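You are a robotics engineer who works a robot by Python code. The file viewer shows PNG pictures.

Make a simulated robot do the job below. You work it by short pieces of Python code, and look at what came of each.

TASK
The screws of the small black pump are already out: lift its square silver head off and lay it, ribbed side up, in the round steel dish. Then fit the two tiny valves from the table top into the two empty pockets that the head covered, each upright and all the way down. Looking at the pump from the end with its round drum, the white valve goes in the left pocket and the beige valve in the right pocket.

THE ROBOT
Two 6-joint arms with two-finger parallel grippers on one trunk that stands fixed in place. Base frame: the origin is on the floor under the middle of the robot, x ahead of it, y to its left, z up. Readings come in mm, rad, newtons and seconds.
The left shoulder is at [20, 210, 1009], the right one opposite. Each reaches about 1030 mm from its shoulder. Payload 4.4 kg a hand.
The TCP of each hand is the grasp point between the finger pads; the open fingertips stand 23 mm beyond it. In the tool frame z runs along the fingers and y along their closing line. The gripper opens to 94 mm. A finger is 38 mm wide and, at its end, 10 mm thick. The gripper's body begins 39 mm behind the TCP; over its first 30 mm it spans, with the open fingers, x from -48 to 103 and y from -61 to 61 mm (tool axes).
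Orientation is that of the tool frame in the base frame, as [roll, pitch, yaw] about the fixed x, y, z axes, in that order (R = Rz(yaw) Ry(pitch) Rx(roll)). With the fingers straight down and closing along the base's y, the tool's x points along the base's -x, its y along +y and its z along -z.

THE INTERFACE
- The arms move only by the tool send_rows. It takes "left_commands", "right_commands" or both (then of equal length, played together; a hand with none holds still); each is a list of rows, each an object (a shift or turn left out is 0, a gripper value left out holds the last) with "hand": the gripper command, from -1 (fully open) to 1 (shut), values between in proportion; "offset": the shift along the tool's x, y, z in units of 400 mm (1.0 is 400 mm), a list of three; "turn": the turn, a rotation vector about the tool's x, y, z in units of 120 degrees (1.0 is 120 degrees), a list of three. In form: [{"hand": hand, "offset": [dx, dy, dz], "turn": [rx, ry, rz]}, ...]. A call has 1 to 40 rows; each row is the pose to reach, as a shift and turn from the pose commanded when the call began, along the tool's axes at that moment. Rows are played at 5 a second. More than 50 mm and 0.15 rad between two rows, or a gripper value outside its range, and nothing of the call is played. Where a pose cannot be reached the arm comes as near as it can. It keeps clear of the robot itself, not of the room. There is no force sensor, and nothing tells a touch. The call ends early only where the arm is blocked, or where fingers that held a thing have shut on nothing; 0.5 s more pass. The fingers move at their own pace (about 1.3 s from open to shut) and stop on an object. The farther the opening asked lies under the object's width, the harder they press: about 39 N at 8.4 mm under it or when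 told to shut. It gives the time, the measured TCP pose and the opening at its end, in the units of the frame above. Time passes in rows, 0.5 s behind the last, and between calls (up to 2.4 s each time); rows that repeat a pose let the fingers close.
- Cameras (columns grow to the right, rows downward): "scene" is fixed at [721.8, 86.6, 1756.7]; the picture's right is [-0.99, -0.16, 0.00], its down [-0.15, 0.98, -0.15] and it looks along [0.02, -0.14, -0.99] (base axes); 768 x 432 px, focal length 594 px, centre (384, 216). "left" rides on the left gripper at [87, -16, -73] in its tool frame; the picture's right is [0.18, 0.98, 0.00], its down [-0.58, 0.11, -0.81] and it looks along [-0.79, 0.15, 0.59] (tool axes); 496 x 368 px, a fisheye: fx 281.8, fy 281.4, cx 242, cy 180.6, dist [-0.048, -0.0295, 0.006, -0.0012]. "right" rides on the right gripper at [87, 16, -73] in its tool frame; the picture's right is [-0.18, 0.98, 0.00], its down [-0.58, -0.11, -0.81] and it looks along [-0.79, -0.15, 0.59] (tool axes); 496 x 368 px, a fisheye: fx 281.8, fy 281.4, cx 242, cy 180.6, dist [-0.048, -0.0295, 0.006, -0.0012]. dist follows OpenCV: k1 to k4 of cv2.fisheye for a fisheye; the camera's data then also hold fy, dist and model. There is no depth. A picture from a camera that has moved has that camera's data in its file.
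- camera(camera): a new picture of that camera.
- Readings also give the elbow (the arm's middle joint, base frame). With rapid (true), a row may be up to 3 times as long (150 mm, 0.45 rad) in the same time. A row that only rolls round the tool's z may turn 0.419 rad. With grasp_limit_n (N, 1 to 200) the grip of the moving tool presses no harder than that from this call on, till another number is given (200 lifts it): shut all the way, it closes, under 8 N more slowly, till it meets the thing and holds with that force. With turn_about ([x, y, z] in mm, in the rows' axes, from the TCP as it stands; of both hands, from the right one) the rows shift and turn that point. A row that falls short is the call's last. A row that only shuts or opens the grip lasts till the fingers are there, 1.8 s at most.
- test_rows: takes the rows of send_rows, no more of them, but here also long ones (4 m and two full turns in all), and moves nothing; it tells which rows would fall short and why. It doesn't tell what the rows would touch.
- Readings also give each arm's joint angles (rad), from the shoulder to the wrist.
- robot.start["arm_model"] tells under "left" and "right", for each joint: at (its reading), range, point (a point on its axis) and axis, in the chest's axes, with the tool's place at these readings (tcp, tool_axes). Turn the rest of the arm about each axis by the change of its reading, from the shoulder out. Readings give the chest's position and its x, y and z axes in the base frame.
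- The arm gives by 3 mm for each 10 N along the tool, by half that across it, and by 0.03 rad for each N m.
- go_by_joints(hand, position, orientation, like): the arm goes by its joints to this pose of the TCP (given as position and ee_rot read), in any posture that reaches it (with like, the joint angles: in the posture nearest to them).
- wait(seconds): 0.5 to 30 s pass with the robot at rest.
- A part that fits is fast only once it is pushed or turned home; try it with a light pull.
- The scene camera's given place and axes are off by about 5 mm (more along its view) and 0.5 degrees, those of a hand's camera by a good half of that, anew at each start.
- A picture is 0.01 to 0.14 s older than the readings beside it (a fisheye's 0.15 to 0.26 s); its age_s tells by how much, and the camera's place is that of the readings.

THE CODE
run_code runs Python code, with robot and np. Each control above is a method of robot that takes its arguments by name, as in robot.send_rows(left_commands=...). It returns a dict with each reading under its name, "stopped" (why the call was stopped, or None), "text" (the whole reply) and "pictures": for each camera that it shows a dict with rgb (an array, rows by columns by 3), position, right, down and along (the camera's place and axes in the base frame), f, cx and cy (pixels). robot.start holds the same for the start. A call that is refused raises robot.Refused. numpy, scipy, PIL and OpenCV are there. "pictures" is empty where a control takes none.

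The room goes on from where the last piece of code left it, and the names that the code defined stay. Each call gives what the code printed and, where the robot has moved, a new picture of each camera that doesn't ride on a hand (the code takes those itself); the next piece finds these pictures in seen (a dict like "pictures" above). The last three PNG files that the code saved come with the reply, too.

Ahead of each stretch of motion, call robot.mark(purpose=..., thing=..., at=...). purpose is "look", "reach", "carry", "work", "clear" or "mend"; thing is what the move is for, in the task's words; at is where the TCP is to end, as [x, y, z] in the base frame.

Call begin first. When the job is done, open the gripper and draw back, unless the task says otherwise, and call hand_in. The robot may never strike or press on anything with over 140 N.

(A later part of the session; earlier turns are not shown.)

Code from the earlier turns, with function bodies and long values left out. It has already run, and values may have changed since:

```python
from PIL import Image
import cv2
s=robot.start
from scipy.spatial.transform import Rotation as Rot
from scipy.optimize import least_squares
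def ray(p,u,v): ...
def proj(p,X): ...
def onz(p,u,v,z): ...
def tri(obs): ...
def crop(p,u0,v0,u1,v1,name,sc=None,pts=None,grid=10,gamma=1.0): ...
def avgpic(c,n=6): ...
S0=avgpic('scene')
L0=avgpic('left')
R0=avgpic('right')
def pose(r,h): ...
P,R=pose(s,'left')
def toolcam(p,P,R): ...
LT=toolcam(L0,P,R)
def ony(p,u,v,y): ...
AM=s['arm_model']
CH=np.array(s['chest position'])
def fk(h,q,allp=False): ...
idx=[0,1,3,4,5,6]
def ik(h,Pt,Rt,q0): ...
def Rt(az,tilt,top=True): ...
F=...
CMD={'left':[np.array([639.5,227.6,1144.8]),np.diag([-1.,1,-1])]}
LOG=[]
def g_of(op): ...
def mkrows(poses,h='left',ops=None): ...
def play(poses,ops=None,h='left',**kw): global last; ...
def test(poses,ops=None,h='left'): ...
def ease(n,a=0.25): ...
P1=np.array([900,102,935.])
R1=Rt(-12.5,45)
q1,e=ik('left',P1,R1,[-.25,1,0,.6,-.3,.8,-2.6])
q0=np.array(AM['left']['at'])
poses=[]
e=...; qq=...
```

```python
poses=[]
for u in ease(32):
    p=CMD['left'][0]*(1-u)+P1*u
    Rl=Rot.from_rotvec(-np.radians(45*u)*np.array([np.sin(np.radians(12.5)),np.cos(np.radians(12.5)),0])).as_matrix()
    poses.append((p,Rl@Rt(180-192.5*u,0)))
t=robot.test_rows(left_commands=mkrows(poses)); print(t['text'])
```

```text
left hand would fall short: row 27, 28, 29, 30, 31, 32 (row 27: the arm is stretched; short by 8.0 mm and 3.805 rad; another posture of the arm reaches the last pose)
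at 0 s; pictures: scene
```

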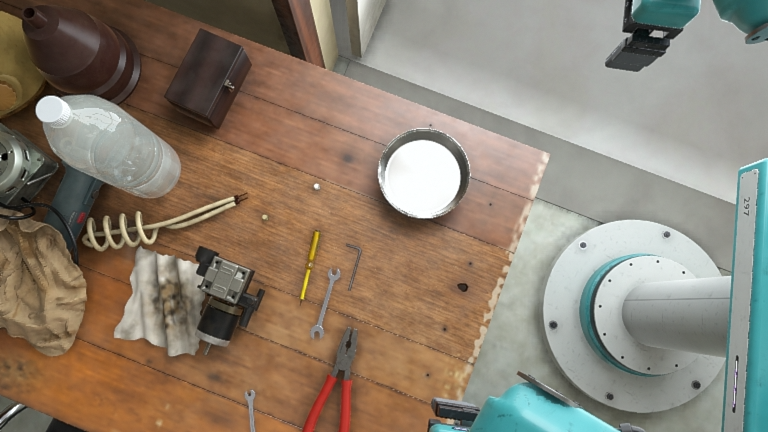

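```python
def mkrows(poses,h='left',ops=None):
    P0,R0_=CMD[h]; rows=[]; prev=np.zeros(3)
    for i,(p,r) in enumerate(poses):
        v=Rot.from_matrix(R0_.T@r).as_rotvec(); n=np.linalg.norm(v)
        if n>1e-6:
            v2=v*(1-2*np.pi/n)
            if np.linalg.norm(v2-prev)<np.linalg.norm(v-prev): v=v2
        prev=v
        row={'offset':(R0_.T@(np.array(p)-P0)/400).tolist(),'turn':(v/np.radians(120)).tolist()}
        if ops is not None and ops[i] is not None: row['hand']=g_of(ops[i])
        rows.append(row)
    return rows
t=robot.test_rows(left_commands=mkrows(poses)); print(t['text'])
if 'fall short' not in t['text']:
    robot.mark(purpose='reach',thing='square silver head of the pump',at=P1.tolist())
    play(poses)
    L1=avgpic('left'); print({a:b for a,b in L1.items() if a!='rgb'})
    crop(L1,0,0,496,368,'a.png',sc=2,grid=50)
```

```text
every row is in reach
t 6.9 stopped None pos [898.5 102.2 934.4] err [-1.5  0.2 -0.6] roterr(mrad) [-0.32  0.48 -1.25] open 94.2 q [-0.14, 1.035, 0.0, 1.319, -1.374, 0.197, -2.07]
{'position': array([ 914.2,  117.8, 1046.8]), 'right': array([-0.09, -0.99,  0.13]), 'down': array([-0.98,  0.11,  0.16]), 'along': array([-0.18, -0.11, -0.98]), 'f': 281.8, 'cx': 242.0, 'cy': 180.6, 'fy': 281.4, 'dist': array([-0.05, -0.03,  0.01, -0.  ]), 'model': 'fisheye', 'age_s': 0.22}
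at 7 s; pictures: scene, a.png
```

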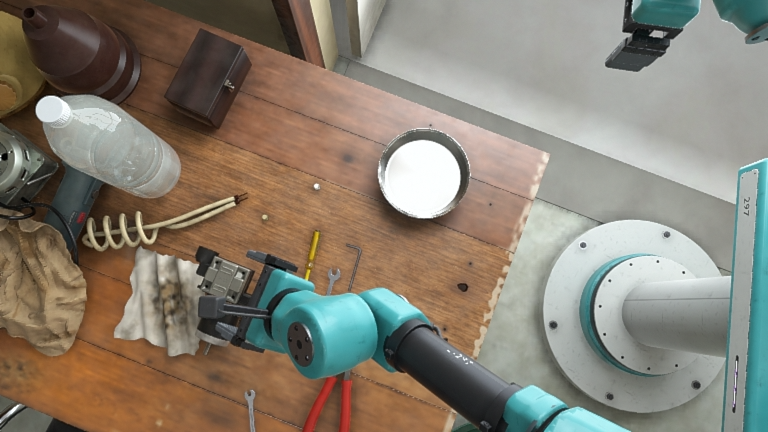

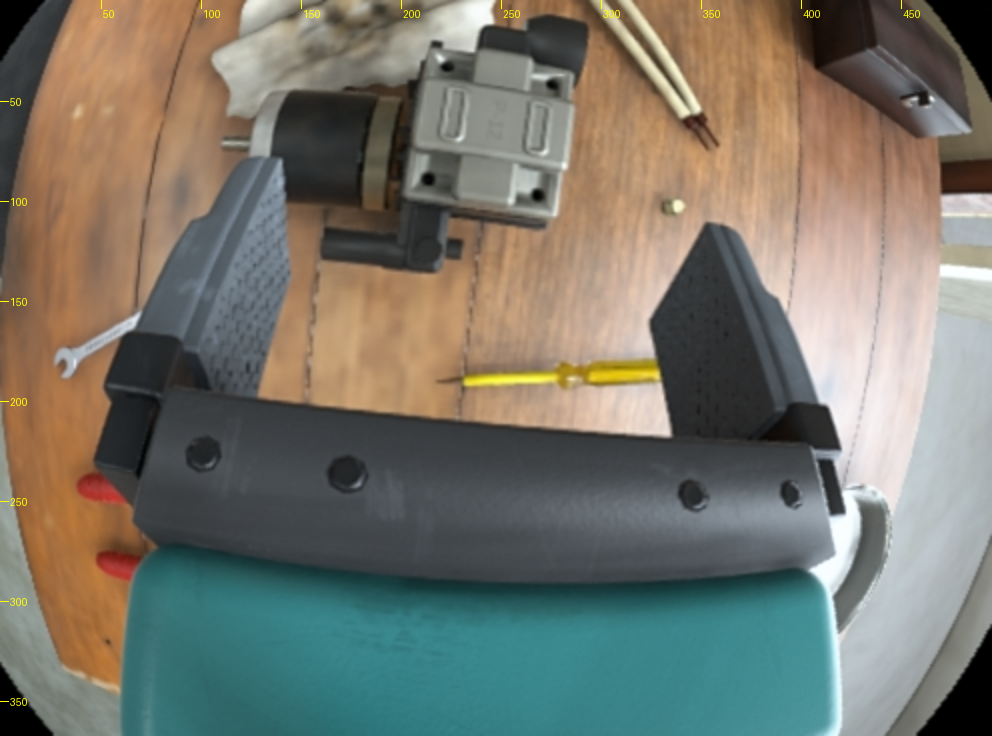

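```python
S1=avgpic('scene')
crop(L1,150,0,310,145,'a.png',sc=7,gamma=0.75)
crop(L1,320,88,352,118,'b.png',sc=24,grid=5)
R1p=avgpic('right'); crop(R1p,250,60,496,260,'c.png',sc=4,grid=20)
```

```text
at 7 s; pictures: a.png, b.png, c.png
```

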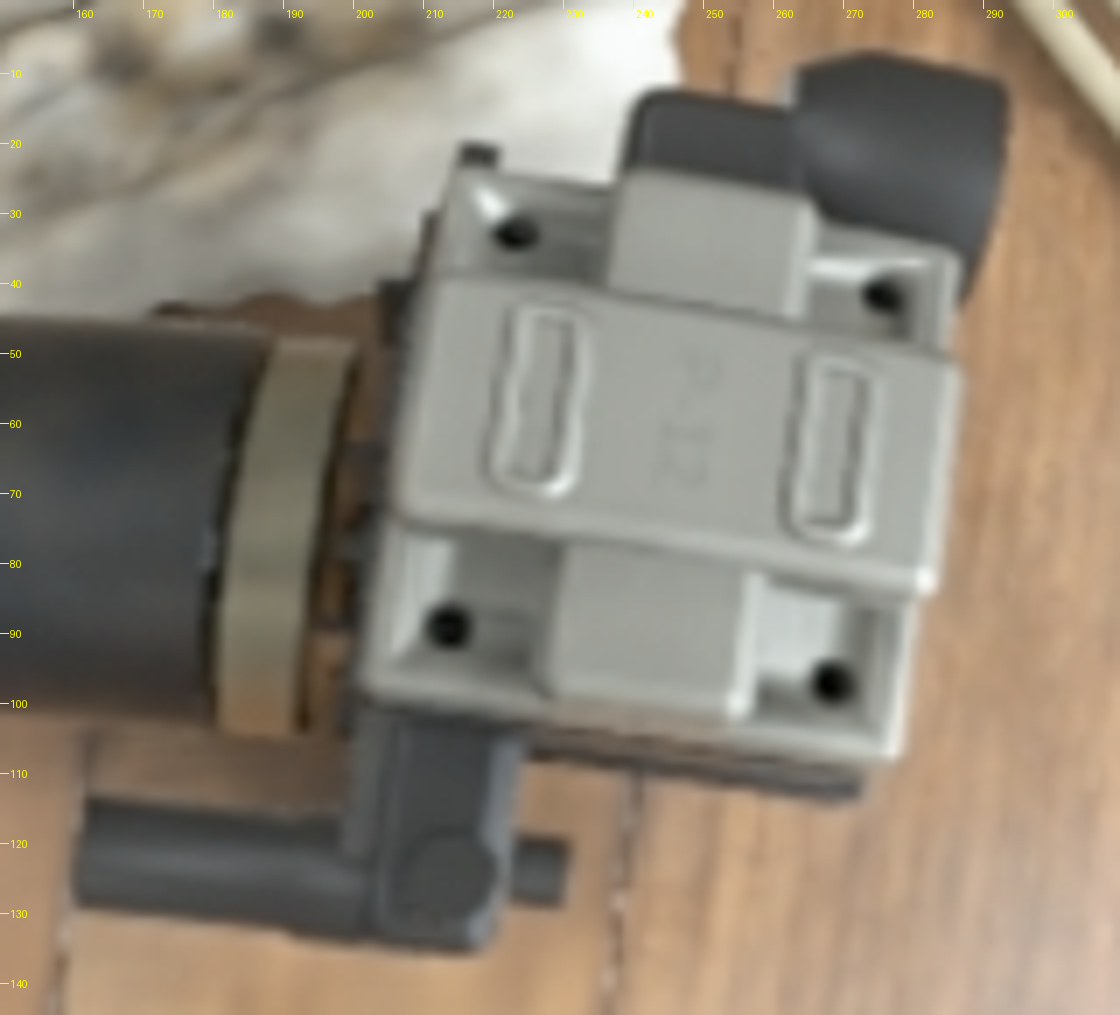

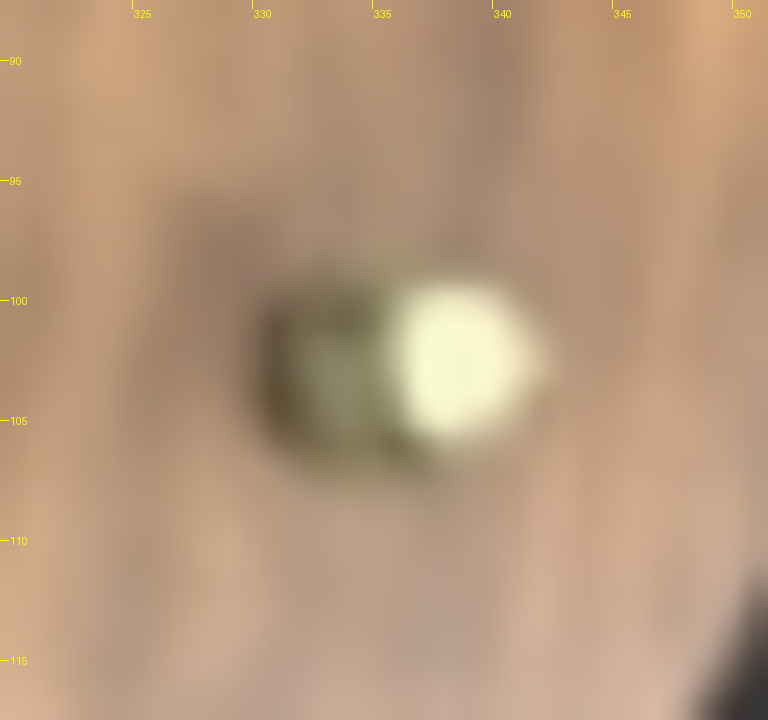

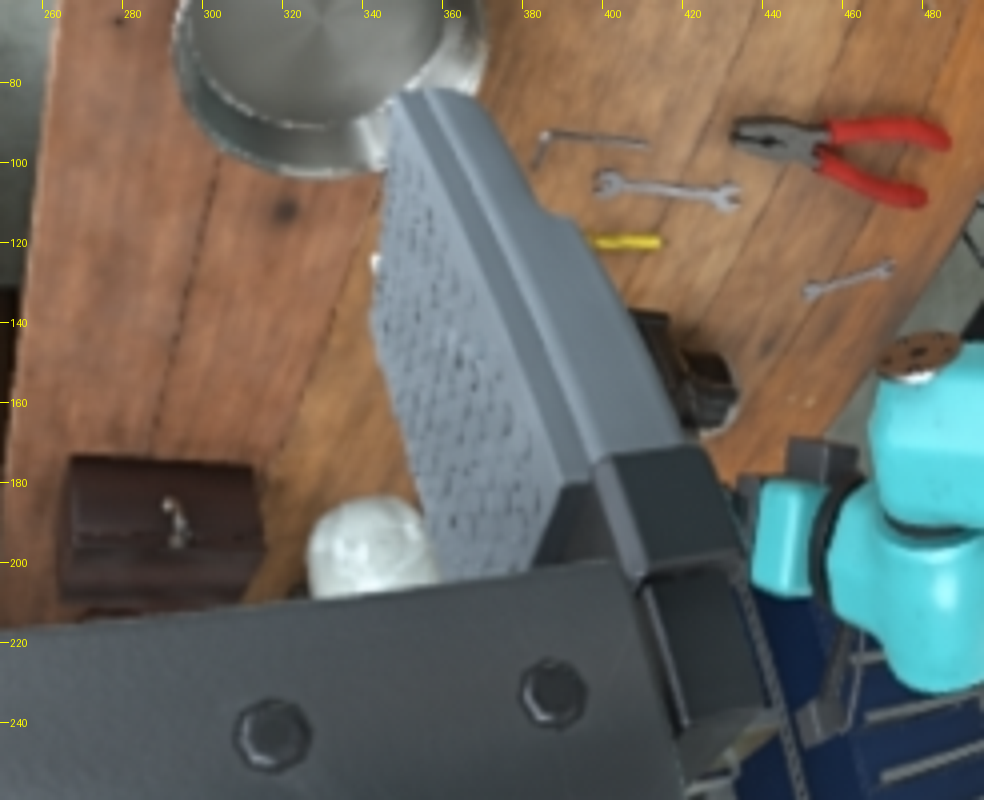

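```python
np.set_printoptions(precision=2,suppress=True,linewidth=200)
P,R=pose(last,'left'); T1=toolcam(L1,P,R); print({k:np.round(T1[k],4).tolist() for k in ['position','right','down','along']})
T1=toolcam(L1,*CMD['left']); print({k:np.round(T1[k],4).tolist() for k in ['position','right','down','along']})
print(fk('left',last['left_joint angles']))
F={'h1':[(S0,216.5,261.8),(L1,275.3,41.8)],'h2':[(S0,243,272.6),(L1,268.2,97)],'h3':[(S0,232.7,296.5),(L1,213.7,89.2)],'h4':[(S0,206,286),(L1,223,32.7)],
'pipe_end':[(S0,242,326),(L0,173.5,127),(L1,160.5,121)],'foot':[(S0,262,289),(L0,153.5,101),(L1,230.5,124)],
'sd':[(S0,301.5,299),(L0,155,75.2),(L1,232,190)],'beige':[(S0,264,216.5),(L1,338.7,102.6)],'shaft':[(S0,204.5,354),(L1,110.5,71)]}
for k,o in F.items(): print(k,*tri(o))
def ortho(p,z,x0,x1,y0,y1,res):
    xs=np.arange(x1,x0,-res); ys=np.arange(y1,y0,-res); X,Y=np.meshgrid(xs,ys,indexing='ij')
    uv=proj(p,np.stack([X.ravel(),Y.ravel(),np.full(X.size,z)],1)).astype(np.float32)
    return cv2.remap(p['rgb'],uv[:,0].reshape(X.shape),uv[:,1].reshape(X.shape),cv2.INTER_CUBIC),xs,ys
os_=[ortho(p,755,650,1150,-280,400,1.)[0] for p in (S0,L0,L1,R0)]
Image.fromarray(np.vstack([np.hstack(os_[:2]),np.hstack(os_[2:])])).save('a.png')
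```

```text
{'position': [87.8904, -18.5962, -71.0849], 'right': [0.1832, 0.9831, -0.0011], 'down': [-0.5785, 0.1069, -0.8086], 'along': [-0.7948, 0.1488, 0.5883]}
{'position': [86.4393, -18.4989, -71.6698], 'right': [0.1827, 0.9832, -0.0022], 'down': [-0.5782, 0.1056, -0.809], 'along': [-0.7951, 0.1491, 0.5878]}
(array([898.63, 102.33, 934.45]), array([[ 0.69, -0.22,  0.69],
       [-0.16, -0.98, -0.16],
       [ 0.71, -0.  , -0.71]]))
h1 [979.85  63.3  857.83] [2.18, 2.18]
h2 [936.29  74.05 866.36] [1.12, 1.12]
h3 [939.63 110.39 889.32] [0.41, 0.41]
h4 [990.01 100.57 852.85] [2.33, 2.33]
pipe_end [929.77 151.06 829.4 ] [3.41, 3.04, 1.14]
foot [923.85  92.59 761.99] [2.54, 0.85, 2.16]
sd [856.02  97.83 765.01] [2.64, 1.15, 1.91]
beige [939.81 -24.09 778.31] [2.05, 2.05]
shaft [995.66 211.41 769.58] [1.67, 1.67]
at 7 s; pictures: a.png
```

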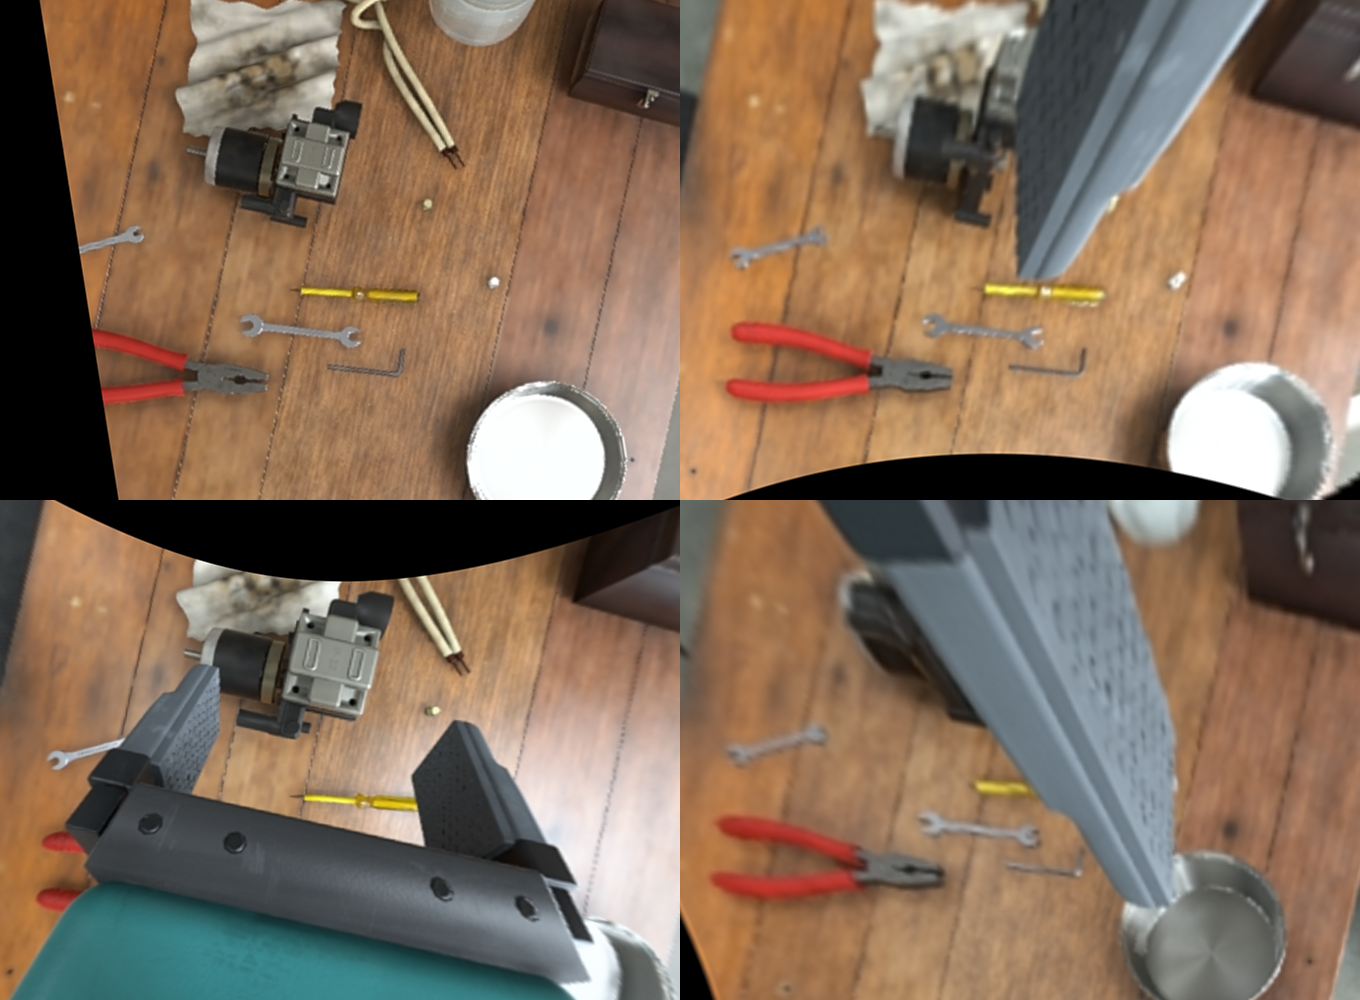

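```python
from scipy.ndimage import gaussian_filter as gf
from scipy.sparse import lil_matrix
def orthon(M):
    U,_,Vt=np.linalg.svd(M); return U@Vt
MNT={'left':(np.array([87,-16,-73.]),orthon(np.array([[0.1831,0.9831,0.0],[-0.5792,0.108,-0.808],[-0.7943,0.148,0.5892]]).T)),
     'right':(np.array([87,16,-73.]),orthon(np.array([[-0.1831,0.9831,0.0],[-0.5792,-0.108,-0.808],[-0.7943,-0.148,0.5892]]).T))}
CH=np.array([0,0,1009.])
VIEW={}
def addview(n,p,h,r):
    P,R=pose(r,h); P2,R2=fk(h,r[h+'_joint angles'])
    VIEW[n]=dict(p=p,h=h,P=(P+P2)/2,R=orthon(R+R2))
VIEW['S0']=dict(p=S0,h='scene')
addview('L0',L0,'left',s); addview('R0',R0,'right',s); addview('L1',L1,'left',last)
CAL=dict(left=np.zeros(6),right=np.zeros(6),scene=np.zeros(6),zt=755.,d={})
def mkcam(p,pos,M):
    q=dict(p); q['position']=pos; q['right'],q['down'],q['along']=M.T; return q
def mount(h,c):
    return MNT[h][0]+c[:3], Rot.from_rotvec(c[3:]/1000).as_matrix()@MNT[h][1]
def cam(n,C=None):
    C=C or CAL; V=VIEW[n]; p=V['p']; c=C[V['h']]
    if V['h']=='scene':
        return mkcam(p,p['position']+c[:3],Rot.from_rotvec(c[3:]/1000).as_matrix()@orthon(np.stack([p['right'],p['down'],p['along']],1)))
    d=C['d'].get(n,np.zeros(6)); P=V['P']+d[:3]; R=Rot.from_rotvec(d[3:]/1000).as_matrix()@V['R']
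    t,M=mount(V['h'],c); return mkcam(p,P+R@t,R@M)
def tcam(p,C=None): return mkcam(p,*mount('left',(C or CAL)['left']))
def woodmask(im):
    f=im.astype(float); r,g,b=f[...,0],f[...,1],f[...,2]
    return (r>70)&(r>g*1.1)&(r<g*1.9)&(g>b*1.03)&(b>r*.2)
def tmatch(a,b,box=(650,1150,-280,400),res=1.,W=20,step=24,sr=7,thr=0.7,sig=(1.2,6),z=None):
    ca,cb=cam(a),cam(b); z=z or CAL['zt']
    A,xs,ys=ortho(ca,z,*box,res); B,_,_=ortho(cb,z,*box,res)
    ma,mb=woodmask(A),woodmask(B)
    def hp(I):
        g=np.log(I.astype(float).mean(2)+5); return (gf(g,sig[0])-gf(g,sig[1])).astype(np.float32)
    A,B=hp(A),hp(B); out=[]
    for i in range(W+sr,A.shape[0]-W-sr-1,step):
        for j in range(W+sr,A.shape[1]-W-sr-1,step):
            sl=np.s_[i-W-sr:i+W+sr+1,j-W-sr:j+W+sr+1]
            if ma[sl].mean()<.985 or mb[sl].mean()<.985: continue
            c=cv2.matchTemplate(B[sl],A[i-W:i+W+1,j-W:j+W+1],cv2.TM_CCOEFF_NORMED)
            k,l=np.unravel_index(c.argmax(),c.shape)
            if c[k,l]<thr or min(k,l)==0 or max(k,l)==2*sr: continue
            g=np.array([c[k+1,l]-c[k-1,l],c[k,l+1]-c[k,l-1]])/2
            hxy=(c[k+1,l+1]+c[k-1,l-1]-c[k+1,l-1]-c[k-1,l+1])/4
            H=np.array([[c[k+1,l]+c[k-1,l]-2*c[k,l],hxy],[hxy,c[k,l+1]+c[k,l-1]-2*c[k,l]]])
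            if np.linalg.eigvalsh(-H).min()<0.012: continue
            dd=np.array([k-sr,l-sr])-np.linalg.solve(H,g)
            Xa=np.array([xs[i],ys[j],z]); Xb=Xa-np.r_[dd*res,0]
            out.append([(a,*proj(ca,Xa)),(b,*proj(cb,Xb))])
    print(a,b,len(out)); return out
TM={}
for a,b in [('S0','L0'),('S0','L1'),('S0','R0'),('L0','L1')]: TM[a,b]=tmatch(a,b,sig=(1.5,6))
PTS={'h1':[('S0',216.5,261.8),('L1',275.3,41.8)],'h2':[('S0',243,272.6),('L1',268.2,97)],'h3':[('S0',232.7,296.5),('L1',213.7,89.2)],'h4':[('S0',206,286),('L1',223,32.7)],
'sd':[('S0',301.5,299),('L0',155,75.2),('L1',232,190),('R0',414.5,120)],'beige':[('S0',264,216.5),('L1',338.7,102.6)],
'allen_end':[('S0',348.8,290),('L0',143.2,40.7),('R0',412,96)],'allen_corner':[('S0',359,249),('L0',109,38.3),('R0',386.3,93.3)],'plier_hole':[('S0',348,344),('L0',187,39),('R0',441.5,94.7)]}
FING=[((1,-47.1),(139.8,79)),((-1,-47.1),(144.3,136.5)),((1,47.1),(352.2,109.8)),((-1,47.1),(323.2,160.5))]
def BA():
    global CAL,XP
    names=[n for n in VIEW if VIEW[n]['h']!='scene']
    tm=[m for v in TM.values() for m in v]; pk=list(PTS)
    cams={n:cam(n) for n in VIEW}
    x0=np.r_[CAL['left'],CAL['right'],CAL['scene'],CAL['zt'],18.6,22.7,np.concatenate([CAL['d'].get(n,np.zeros(6)) for n in names])]
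    n0=len(x0)
    x0=np.r_[x0,np.concatenate([tri([(cams[n],u,v) for n,u,v in PTS[k]])[0] for k in pk])]
    eye=lambda n:mkcam(VIEW[n]['p'],np.zeros(3),np.eye(3))
    G=[(a,b,np.array([ray(eye(a),*m[0][1:])[1] for m in v]),np.array([ray(eye(b),*m[1][1:])[1] for m in v])) for (a,b),v in TM.items() if v]
    def unp(x): return dict(left=x[:6],right=x[6:12],scene=x[12:18],zt=x[18],w=x[19],tip=x[20],d={n:x[21+6*i:27+6*i] for i,n in enumerate(names)})
    def f(x,parts=False):
        C=unp(x); cs={n:cam(n,C) for n in VIEW}
        pr=[C['left']/[2.5,2.5,2.5,5,5,5],C['right']/[2.5,2.5,2.5,5,5,5],C['scene']/[5,5,8,8,8,8],[(C['w']-18.7)/.5,(C['tip']-22.8)/.5]]+[C['d'][n]/[.6,.6,.6,1.5,1.5,1.5] for n in names]
        rt=[]
        for a,b,da,db in G:
            X=[]
            for n,d in((a,da),(b,db)):
                c=cs[n]; w=d@np.stack([c['right'],c['down'],c['along']]); X.append(c['position']+w*((C['zt']-c['position'][2])/w[:,2:3]))
            rt.append(((X[0]-X[1])[:,:2]/[.8,.5]).ravel())
        rp=[(proj(cs[n],x[n0+3*i:n0+3*i+3])-[u,v])/.5 for i,k in enumerate(pk) for n,u,v in PTS[k]]
        tc=tcam(L0,C); rf=[(proj(tc,[sx*C['w'],y,C['tip']])-uv)/.5 for (sx,y),uv in FING]
        o=[np.concatenate(z) for z in(pr,rt,rp,rf)]
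        if parts: return o
        rob=lambda r:np.sign(r)*np.sqrt(4*np.log1p(r*r/4))
        return np.concatenate([o[0],rob(o[1]),rob(o[2]),o[3]])
    o=least_squares(f,x0,method='lm'); CAL=unp(o.x)
    sd=np.sqrt(np.diag(np.linalg.inv(o.jac.T@o.jac)))
    print('rms',[round(float(np.sqrt(np.mean(z**2))),2) for z in f(o.x,True)])
    print({k:v for k,v in CAL.items() if k!='d'},'sd left',sd[:6],'zt',sd[18])
    print(CAL['d'])
    XP={k:o.x[n0+3*i:n0+3*i+3] for i,k in enumerate(pk)}
    for i,k in enumerate(pk): print(k,XP[k],sd[n0+3*i:n0+3*i+3])
BA()
```

```text
S0 L0 88
S0 L1 5
S0 R0 74
L0 L1 24
rms [0.68, 0.66, 0.42, 1.19]
{'left': array([-3.31,  0.49, -0.37,  4.74,  5.01,  4.64]), 'right': array([-1.48,  1.32,  1.75,  0.04, -0.55, -2.24]), 'scene': array([ -0.08,   3.33, -15.18,  -5.23,   2.35,  -5.59]), 'zt': np.float64(759.0945203025911), 'w': np.float64(17.99627905541405), 'tip': np.float64(22.881830081321592)} sd left [0.28 0.24 0.55 1.27 1.33 1.6 ] zt 1.1413815743992937
{'L0': array([-0.33,  0.11, -0.09,  1.66, -0.13, -1.36]), 'R0': array([ 0.09,  0.08, -0.1 , -0.05, -0.07,  0.15]), 'L1': array([ 0.24, -0.23,  0.27,  0.34, -1.08,  1.45])}
h1 [975.95  61.13 853.77] [1.41 1.03 3.61]
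h2 [933.58  71.25 855.9 ] [0.92 0.93 3.77]
h3 [941.   108.24 860.26] [1.78 0.64 8.83]
h4 [984.3   98.53 854.67] [2.65 0.79 6.86]
sd [853.39  96.24 766.24] [0.72 0.66 1.5 ]
beige [936.47 -26.63 771.25] [0.93 1.26 2.75]
allen_end [779.59  71.65 762.32] [0.93 0.82 1.87]
allen_corner [773.83   1.79 760.21] [0.94 0.86 1.79]
plier_hole [766.49 155.39 772.59] [0.92 0.78 1.89]
at 7 s; pictures: none, as the robot has not moved
```

```python
from scipy.spatial.transform import Slerp
def line(Pt,Rt_,n,h='left',a=0.35):
    P0,R0_=CMD[h]; v=Rot.from_matrix(Rt_@R0_.T).as_rotvec()
    return [(P0*(1-u)+np.array(Pt,float)*u,Rot.from_rotvec(v*u).as_matrix()@R0_) for u in ease(n,a)]
P2=np.array([954,85.8,918.]); R2=Rt(-13,45)
ps=line(P2,R2,6); test(ps)
robot.mark(purpose='reach',thing='square silver head of the pump',at=P2.tolist())
play(ps,ops=[72]*6)
L2=avgpic('left'); addview('L2',L2,'left',last)
crop(L2,0,0,496,368,'a.png',sc=2,grid=50)
crop(L2,140,60,345,220,'b.png',sc=6,gamma=.75)
```

```text
every row is in reach
t 8.6 stopped None pos [954.3  85.5 918.7] err [ 0.3 -0.3  0.7] roterr(mrad) [-2.16  1.94 -4.65] open 72.0 q [-0.194, 1.236, 0.0, 0.86, -0.642, 0.375, -2.796]
at 9 s; pictures: scene, a.png, b.png
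```

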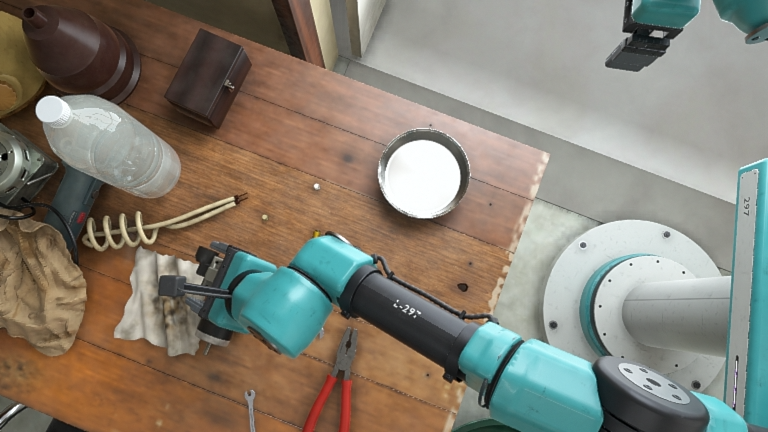

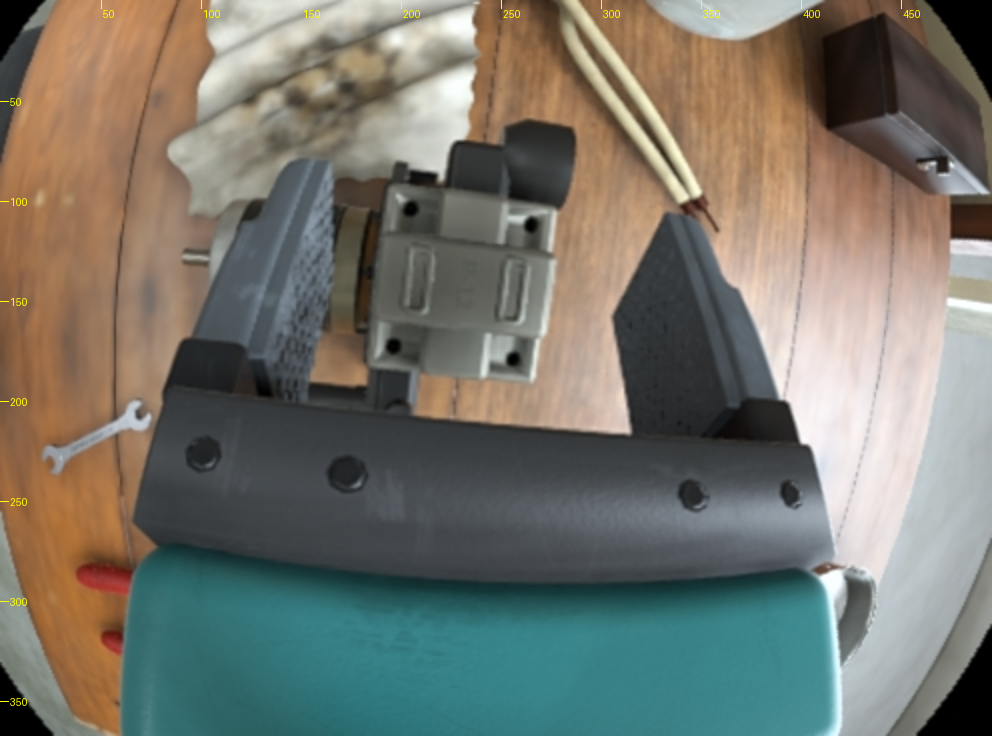

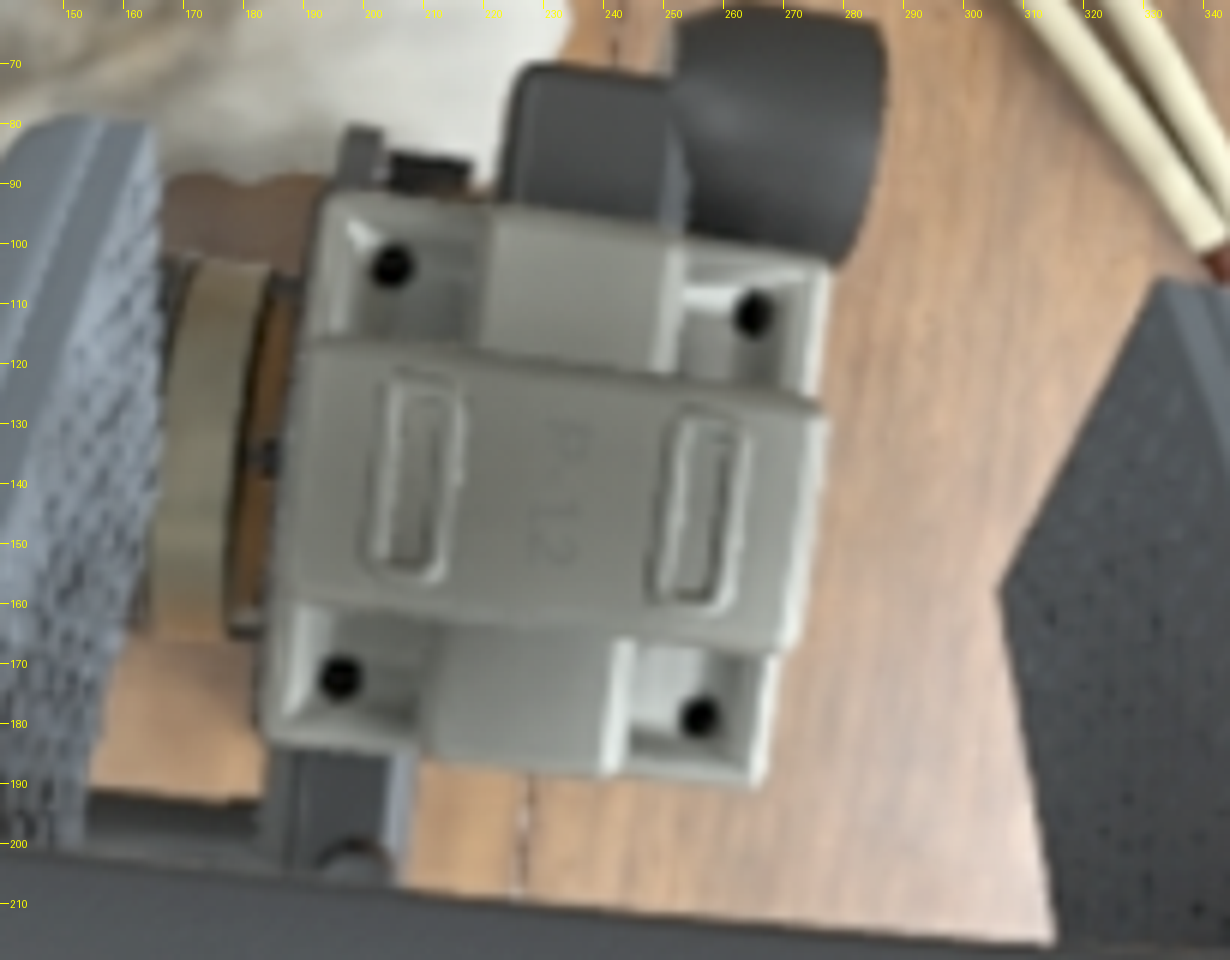

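```python
for a,b in [('S0','L2'),('L1','L2'),('L0','L2')]: TM[a,b]=tmatch(a,b,sig=(1.3,6),step=18,W=16)
PTS['h1'].append(('L2',264.8,111.6)); PTS['h2'].append(('L2',256,179)); PTS['h3'].append(('L2',196.2,172.4)); PTS['h4'].append(('L2',204.7,103.8))
PTS['slotL']=[('L1',226.5,56.8),('L2',208.5,139)]
PTS['slotR']=[('L1',268.3,64),('L2',256,144)]
PTS['ribNR']=[('L1',283,84),('L2',272,167.8)]
PTS['ribFR']=[('L1',286.5,51.5),('L2',277,127)]
PTS['cNR']=[('L1',278,107.5),('L2',266.5,190.2)]
PTS['cFR']=[('L1',286.8,36),('L2',278,102.8)]
PTS['cFL']=[('L1',214.5,23.3),('L2',193.7,91.2)]
PTS['cNL']=[('L1',201,99),('L2',183.3,183.2)]
PTS['rib2NR']=[('L1',256.3,101.8),('L2',242.3,188)]
PTS['fit']=[('L1',214,118),('L2',198.5,199.5)]
PTS['lug']=[('L1',218,20.3),('L2',200,80.7)]
PTS['shaft']=[('S0',204.5,354),('L1',110.5,71),('L2',91,127.8)]
PTS['box']=[('L1',241,13),('L2',226,70.5)]
FING+=[((1,-36),(165.3,79.5)),((1,36),(331.8,105.3)),((-1,36),(305.8,157.7))]
BA()
c=cam('L1')
crop(L1,195,85,290,125,'a.png',sc=12,gamma=.75,grid=5)
crop(L0,135,110,180,165,'b.png',sc=16,gamma=.7,grid=5,pts=proj(cam('L0'),np.array([XP[k] for k in ['cNL','cFL','h3','h4']]+[XP['cNL']-[0,0,10],XP['cNL']-[0,0,20]])))
```

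```text
S0 L2 63
L1 L2 65
L0 L2 56
rms [0.93, 0.63, 0.32, 1.13]
{'left': array([-3.56,  0.37, -0.09,  5.21,  4.61,  4.15]), 'right': array([-1.35,  2.28,  2.55, -0.61, -0.91, -0.55]), 'scene': array([  0.14,   0.29, -15.33,  -1.69,   2.25,  -7.56]), 'zt': np.float64(759.0538954380714), 'w': np.float64(18.02379134750665), 'tip': np.float64(22.811272663209763)} sd left [0.22 0.16 0.52 1.02 1.   1.27] zt 0.8663317834154186
{'L0': array([-0.29,  0.22,  0.1 ,  3.31, -0.29, -3.3 ]), 'R0': array([ 0.08,  0.13, -0.15, -0.02, -0.13, -0.03]), 'L1': array([ 1.01, -0.43,  0.83,  0.22, -1.15,  0.6 ]), 'L2': array([-0.8 ,  0.07, -0.69, -0.1 ,  0.13,  3.44])}
h1 [976.52  61.03 853.99] [0.67 0.61 1.84]
h2 [934.31  70.96 855.3 ] [0.55 0.52 1.55]
h3 [942.72 107.96 854.78] [0.56 0.45 1.63]
h4 [984.69  98.36 855.47] [0.73 0.47 1.97]
sd [853.94  96.25 765.86] [0.61 0.59 1.35]
beige [936.99 -26.77 771.12] [0.78 1.15 2.6 ]
allen_end [779.85  71.96 762.3 ] [0.86 0.75 1.72]
allen_corner [773.95   2.16 760.18] [0.86 0.76 1.63]
plier_hole [766.93 155.68 772.57] [0.86 0.73 1.75]
slotL [962.69  98.22 865.06] [0.6  0.46 1.72]
slotR [956.76  70.27 862.73] [0.59 0.57 1.79]
ribNR [941.68  62.26 865.25] [0.56 0.61 1.7 ]
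ribFR [965.92  56.43 863.14] [0.63 0.68 1.88]
cNR [926.45  65.01 856.42] [0.57 0.59 1.78]
cFR [981.68  51.65 853.68] [0.74 0.78 2.17]
cFL [993.49 104.18 854.77] [0.81 0.49 2.11]
cNL [936.75 117.08 853.78] [0.56 0.46 1.77]
rib2NR [930.78  80.88 861.5 ] [0.56 0.5  1.69]
fit [923.23 109.18 845.28] [0.57 0.46 1.88]
lug [1003.4    99.98  837.64] [0.95 0.5  2.48]
shaft [986.6  203.85 789.36] [0.79 0.91 2.33]
box [1008.61   81.67  839.47] [1.03 0.59 2.6 ]
at 9 s; pictures: a.png, b.png
```

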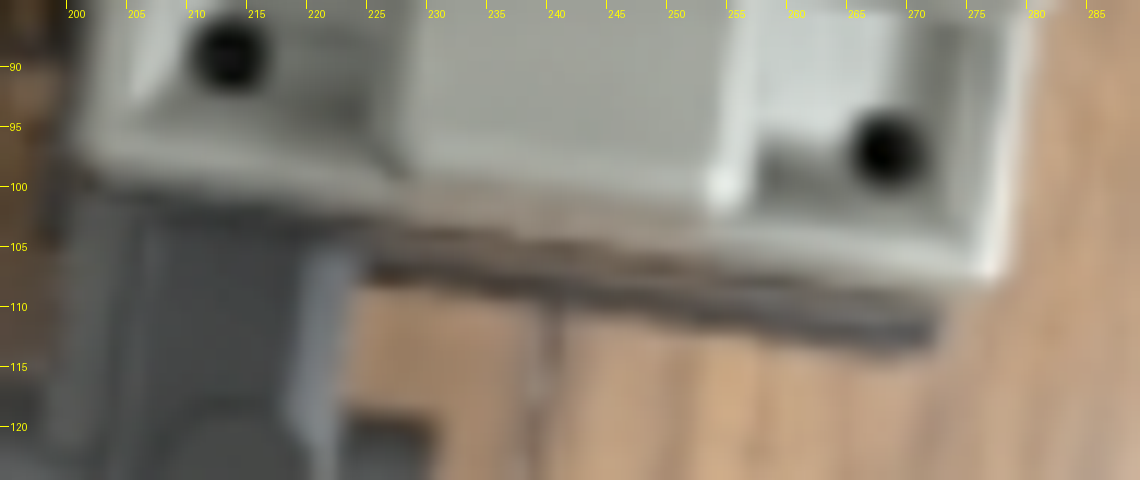

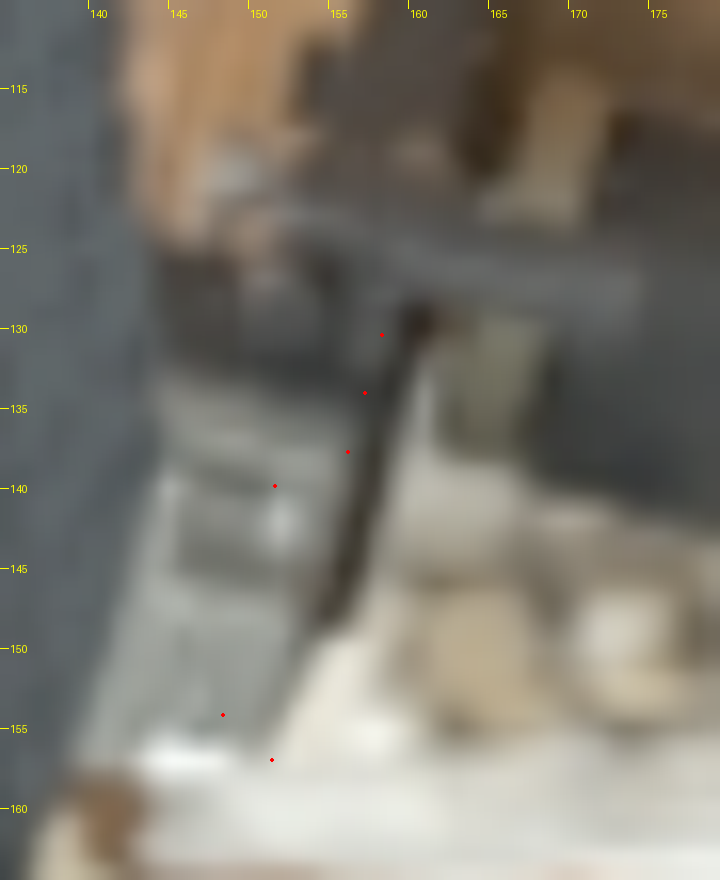

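```python
CORN=np.array([-18.5,0,23.])
Rg=Rt(-13,45); Pg=np.array([959.6,84.5,850.8])-Rg@CORN; print(Pg)
ps=line(Pg,Rg,5); ps.append(ps[-1])
robot.mark(purpose='reach',thing='square silver head of the pump',at=Pg.tolist())
play(ps,ops=[68]*5+[0],grasp_limit_n=30)
L3=avgpic('left'); addview('L3',L3,'left',last)
crop(L3,120,40,345,230,'b.png',sc=5,gamma=.75)
```

```text
[956.5   85.22 880.14]
t 10.7 stopped None pos [958.3  84.9 880.7] err [ 1.8  -0.32  0.56] roterr(mrad) [-2.16  1.94 -4.65] open 53.0 q [-0.175, 1.286, 0.0, 0.857, -0.693, 0.332, -2.751]
at 11 s; pictures: scene, b.png
```

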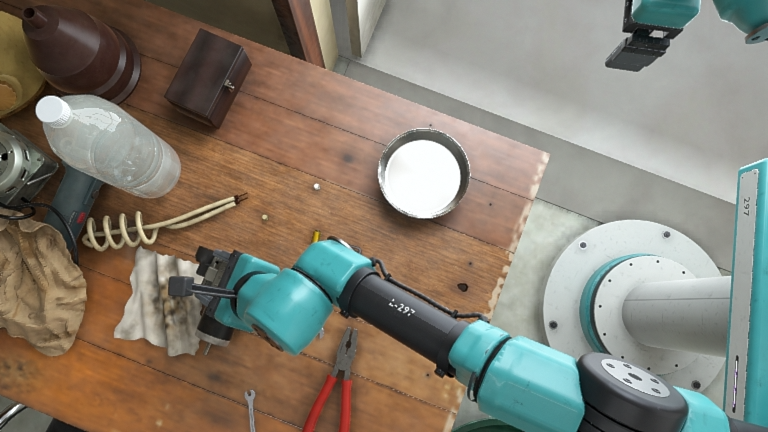

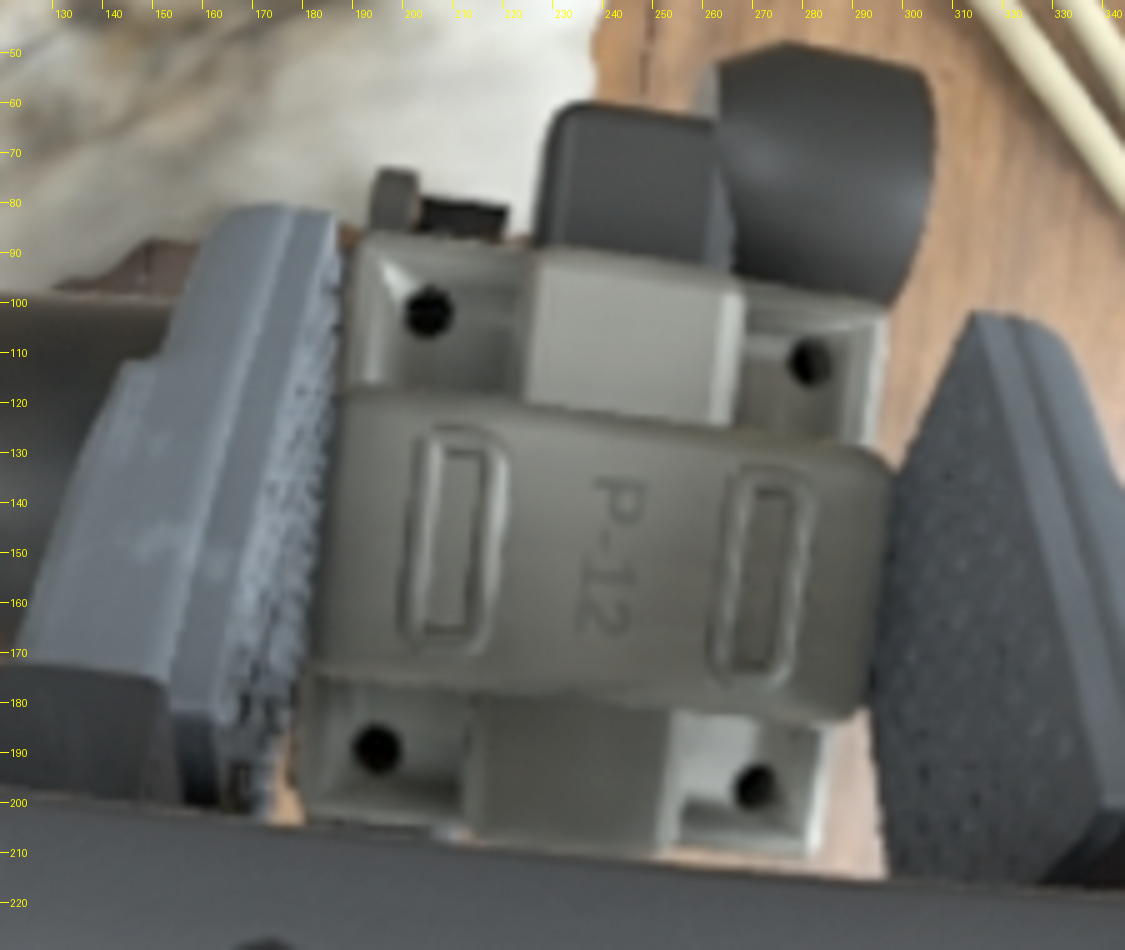

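```python
P4=Pg+[0,0,32]
robot.mark(purpose='carry',thing='square silver head of the pump',at=P4.tolist())
play(line(P4,Rg,5))
L4=avgpic('left'); addview('L4',L4,'left',last)
crop(L4,120,40,345,230,'b.png',sc=5,gamma=.75)
c=cam('S0'); print(onz(c,422.5,177.5,761), tri([(c,422.5,177.5),(cam('R0'),330,64.5)]))
for z in [790,795,800,805]: print(z,onz(c,423.7,172.7,z),np.linalg.norm(onz(c,377.3,172.7,z)-onz(c,470.1,172.7,z))/2)
th=np.linspace(0,2*np.pi,60)
def circ(C,r): return np.array(C)+r*np.stack([np.cos(th),np.sin(th),0*th],1)
Dc=onz(c,422.5,177.5,761)
pts=np.vstack([circ(Dc,63),circ([*Dc[:2],798],74.5)])
crop(R0,280,20,390,120,'a.png',sc=7,pts=proj(cam('R0'),pts))
crop(L0,0,0,90,70,'c.png',sc=8,pts=proj(cam('L0'),pts))
```

```text
t 12.0 stopped None pos [956.8  84.7 912.7] err [ 0.3  -0.52  0.56] roterr(mrad) [-2.16  1.94 -4.65] open 53.0 q [-0.192, 1.253, 0.0, 0.838, -0.632, 0.38, -2.808]
[ 686.88 -133.29  761.  ] (array([ 687.81, -131.9 ,  770.82]), [0.99, 0.99])
790 [ 687.09 -135.02  790.  ] 76.06531655987642
795 [ 687.28 -133.86  795.  ] 75.66554965464633
800 [ 687.46 -132.69  800.  ] 75.26578274941612
805 [ 687.64 -131.53  805.  ] 74.86601584418597
at 12 s; pictures: scene, b.png, a.png, c.png
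```

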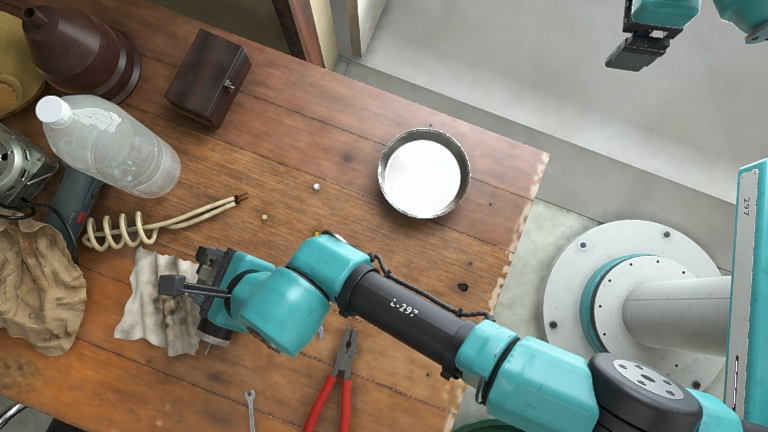

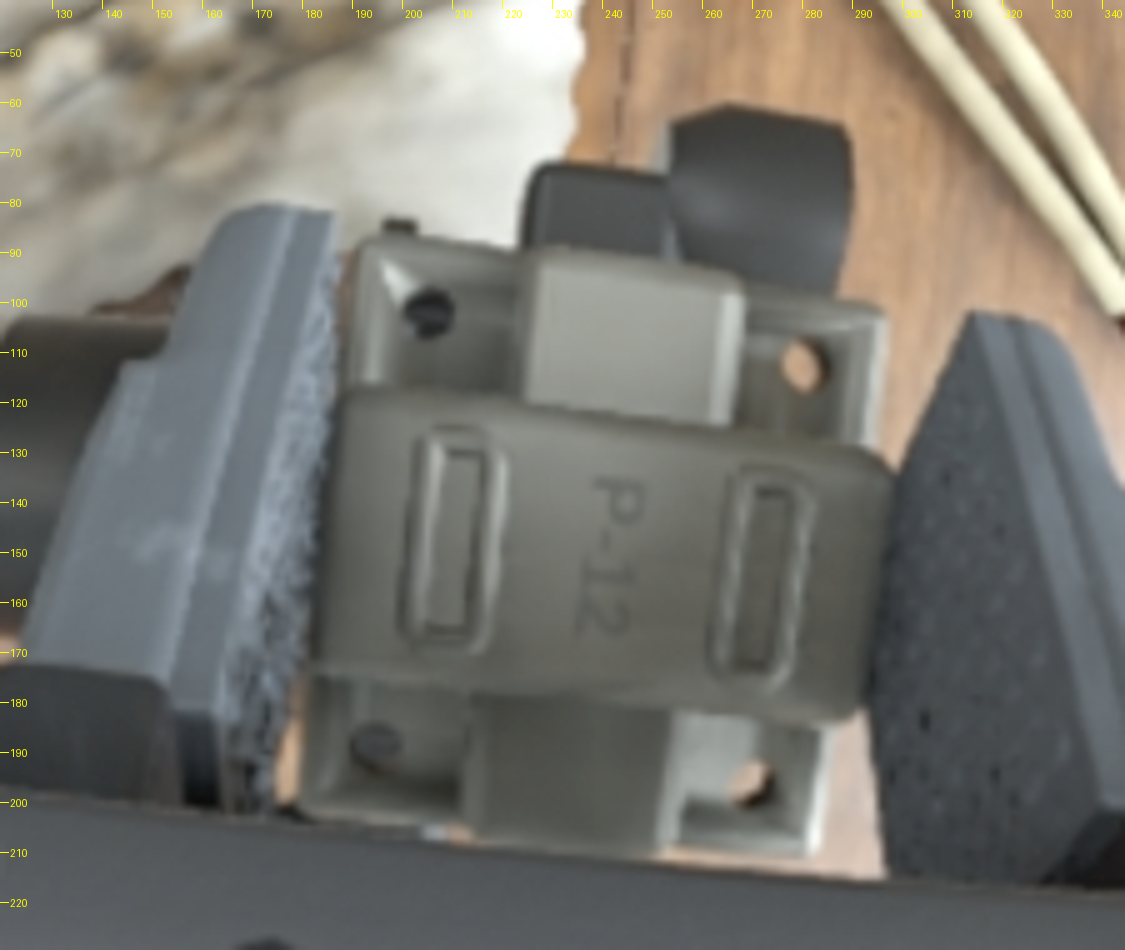

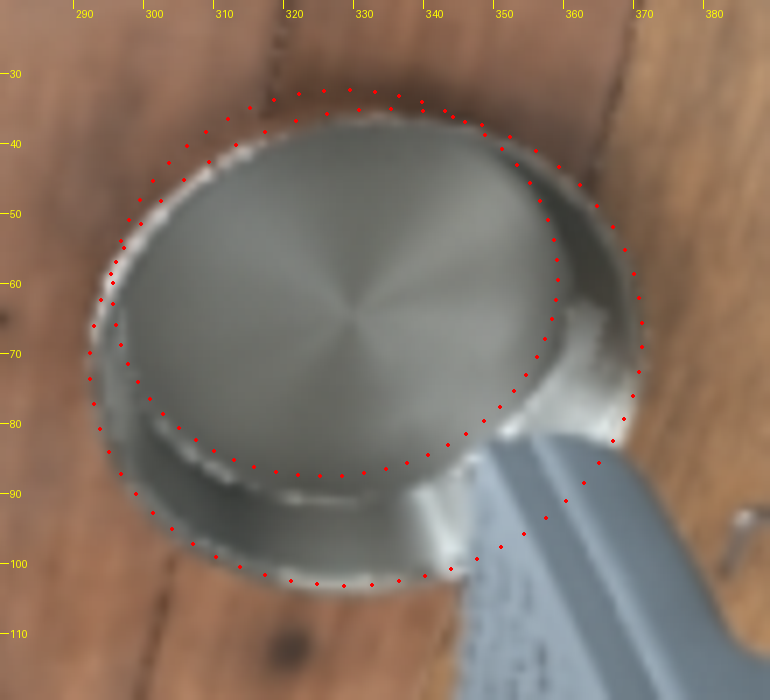

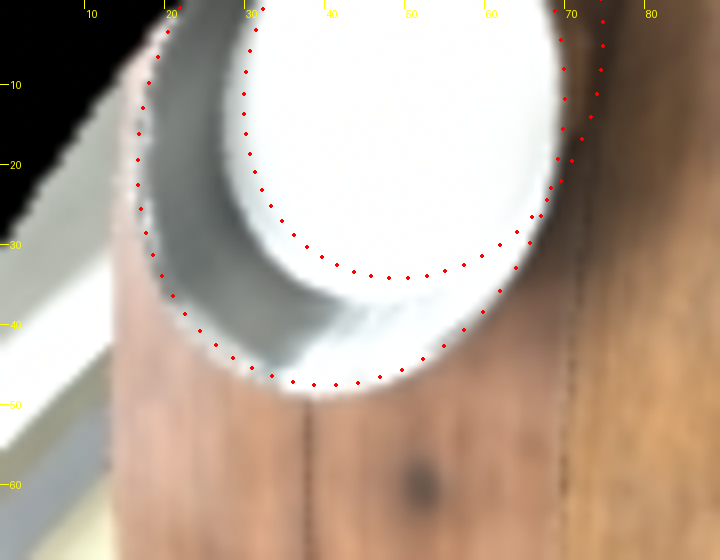

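```python
S4=avgpic('scene'); R4=avgpic('right')
def wristpts(q):
    P,R,pts=fk('left',q,True); W=pts[5]
    fa=(pts[5]-pts[4]); fa/=np.linalg.norm(fa)
    q2=np.array(q,float); q2[5]+=1e-3; ax=Rot.from_matrix(fk('left',q2)[1]@R.T).as_rotvec()/1e-3
    return P,R,W,fa,ax
def wp(q):
    P,R,W,fa,ax=wristpts(q)
    print('ax',ax,'fa',fa,'W',W)
    return np.array([W+ax*k for k in range(-140,141,20)]+[W-fa*k for k in range(0,300,20)]+[P-R[:,2]*k for k in range(0,180,20)]+[P+R@[x,y,z] for x in(-48,-30,30) for y in(-55,55) for z in (-39,-69)])
crop(S4,140,200,440,400,'a.png',sc=4,grid=20,pts=proj(cam('S0'),wp(last['left_joint angles'])))
crop(S1,170,220,470,420,'b.png',sc=4,grid=20,pts=proj(cam('S0'),wp(LOG[0][2]['left_joint angles'])))
crop(R1p,400,125,496,250,'c.png',sc=8,grid=20,pts=proj(cam('R0'),wp(LOG[0][2]['left_joint angles'])))
```

```text
ax [0.44 0.87 0.23] fa [ 0.94 -0.08 -0.33] W [ 835.32  113.48 1038.66]
ax [0.71 0.33 0.62] fa [ 0.87 -0.23 -0.44] W [ 777.76  129.39 1059.95]
ax [0.71 0.33 0.62] fa [ 0.87 -0.23 -0.44] W [ 777.76  129.39 1059.95]
at 12 s; pictures: a.png, b.png, c.png
```

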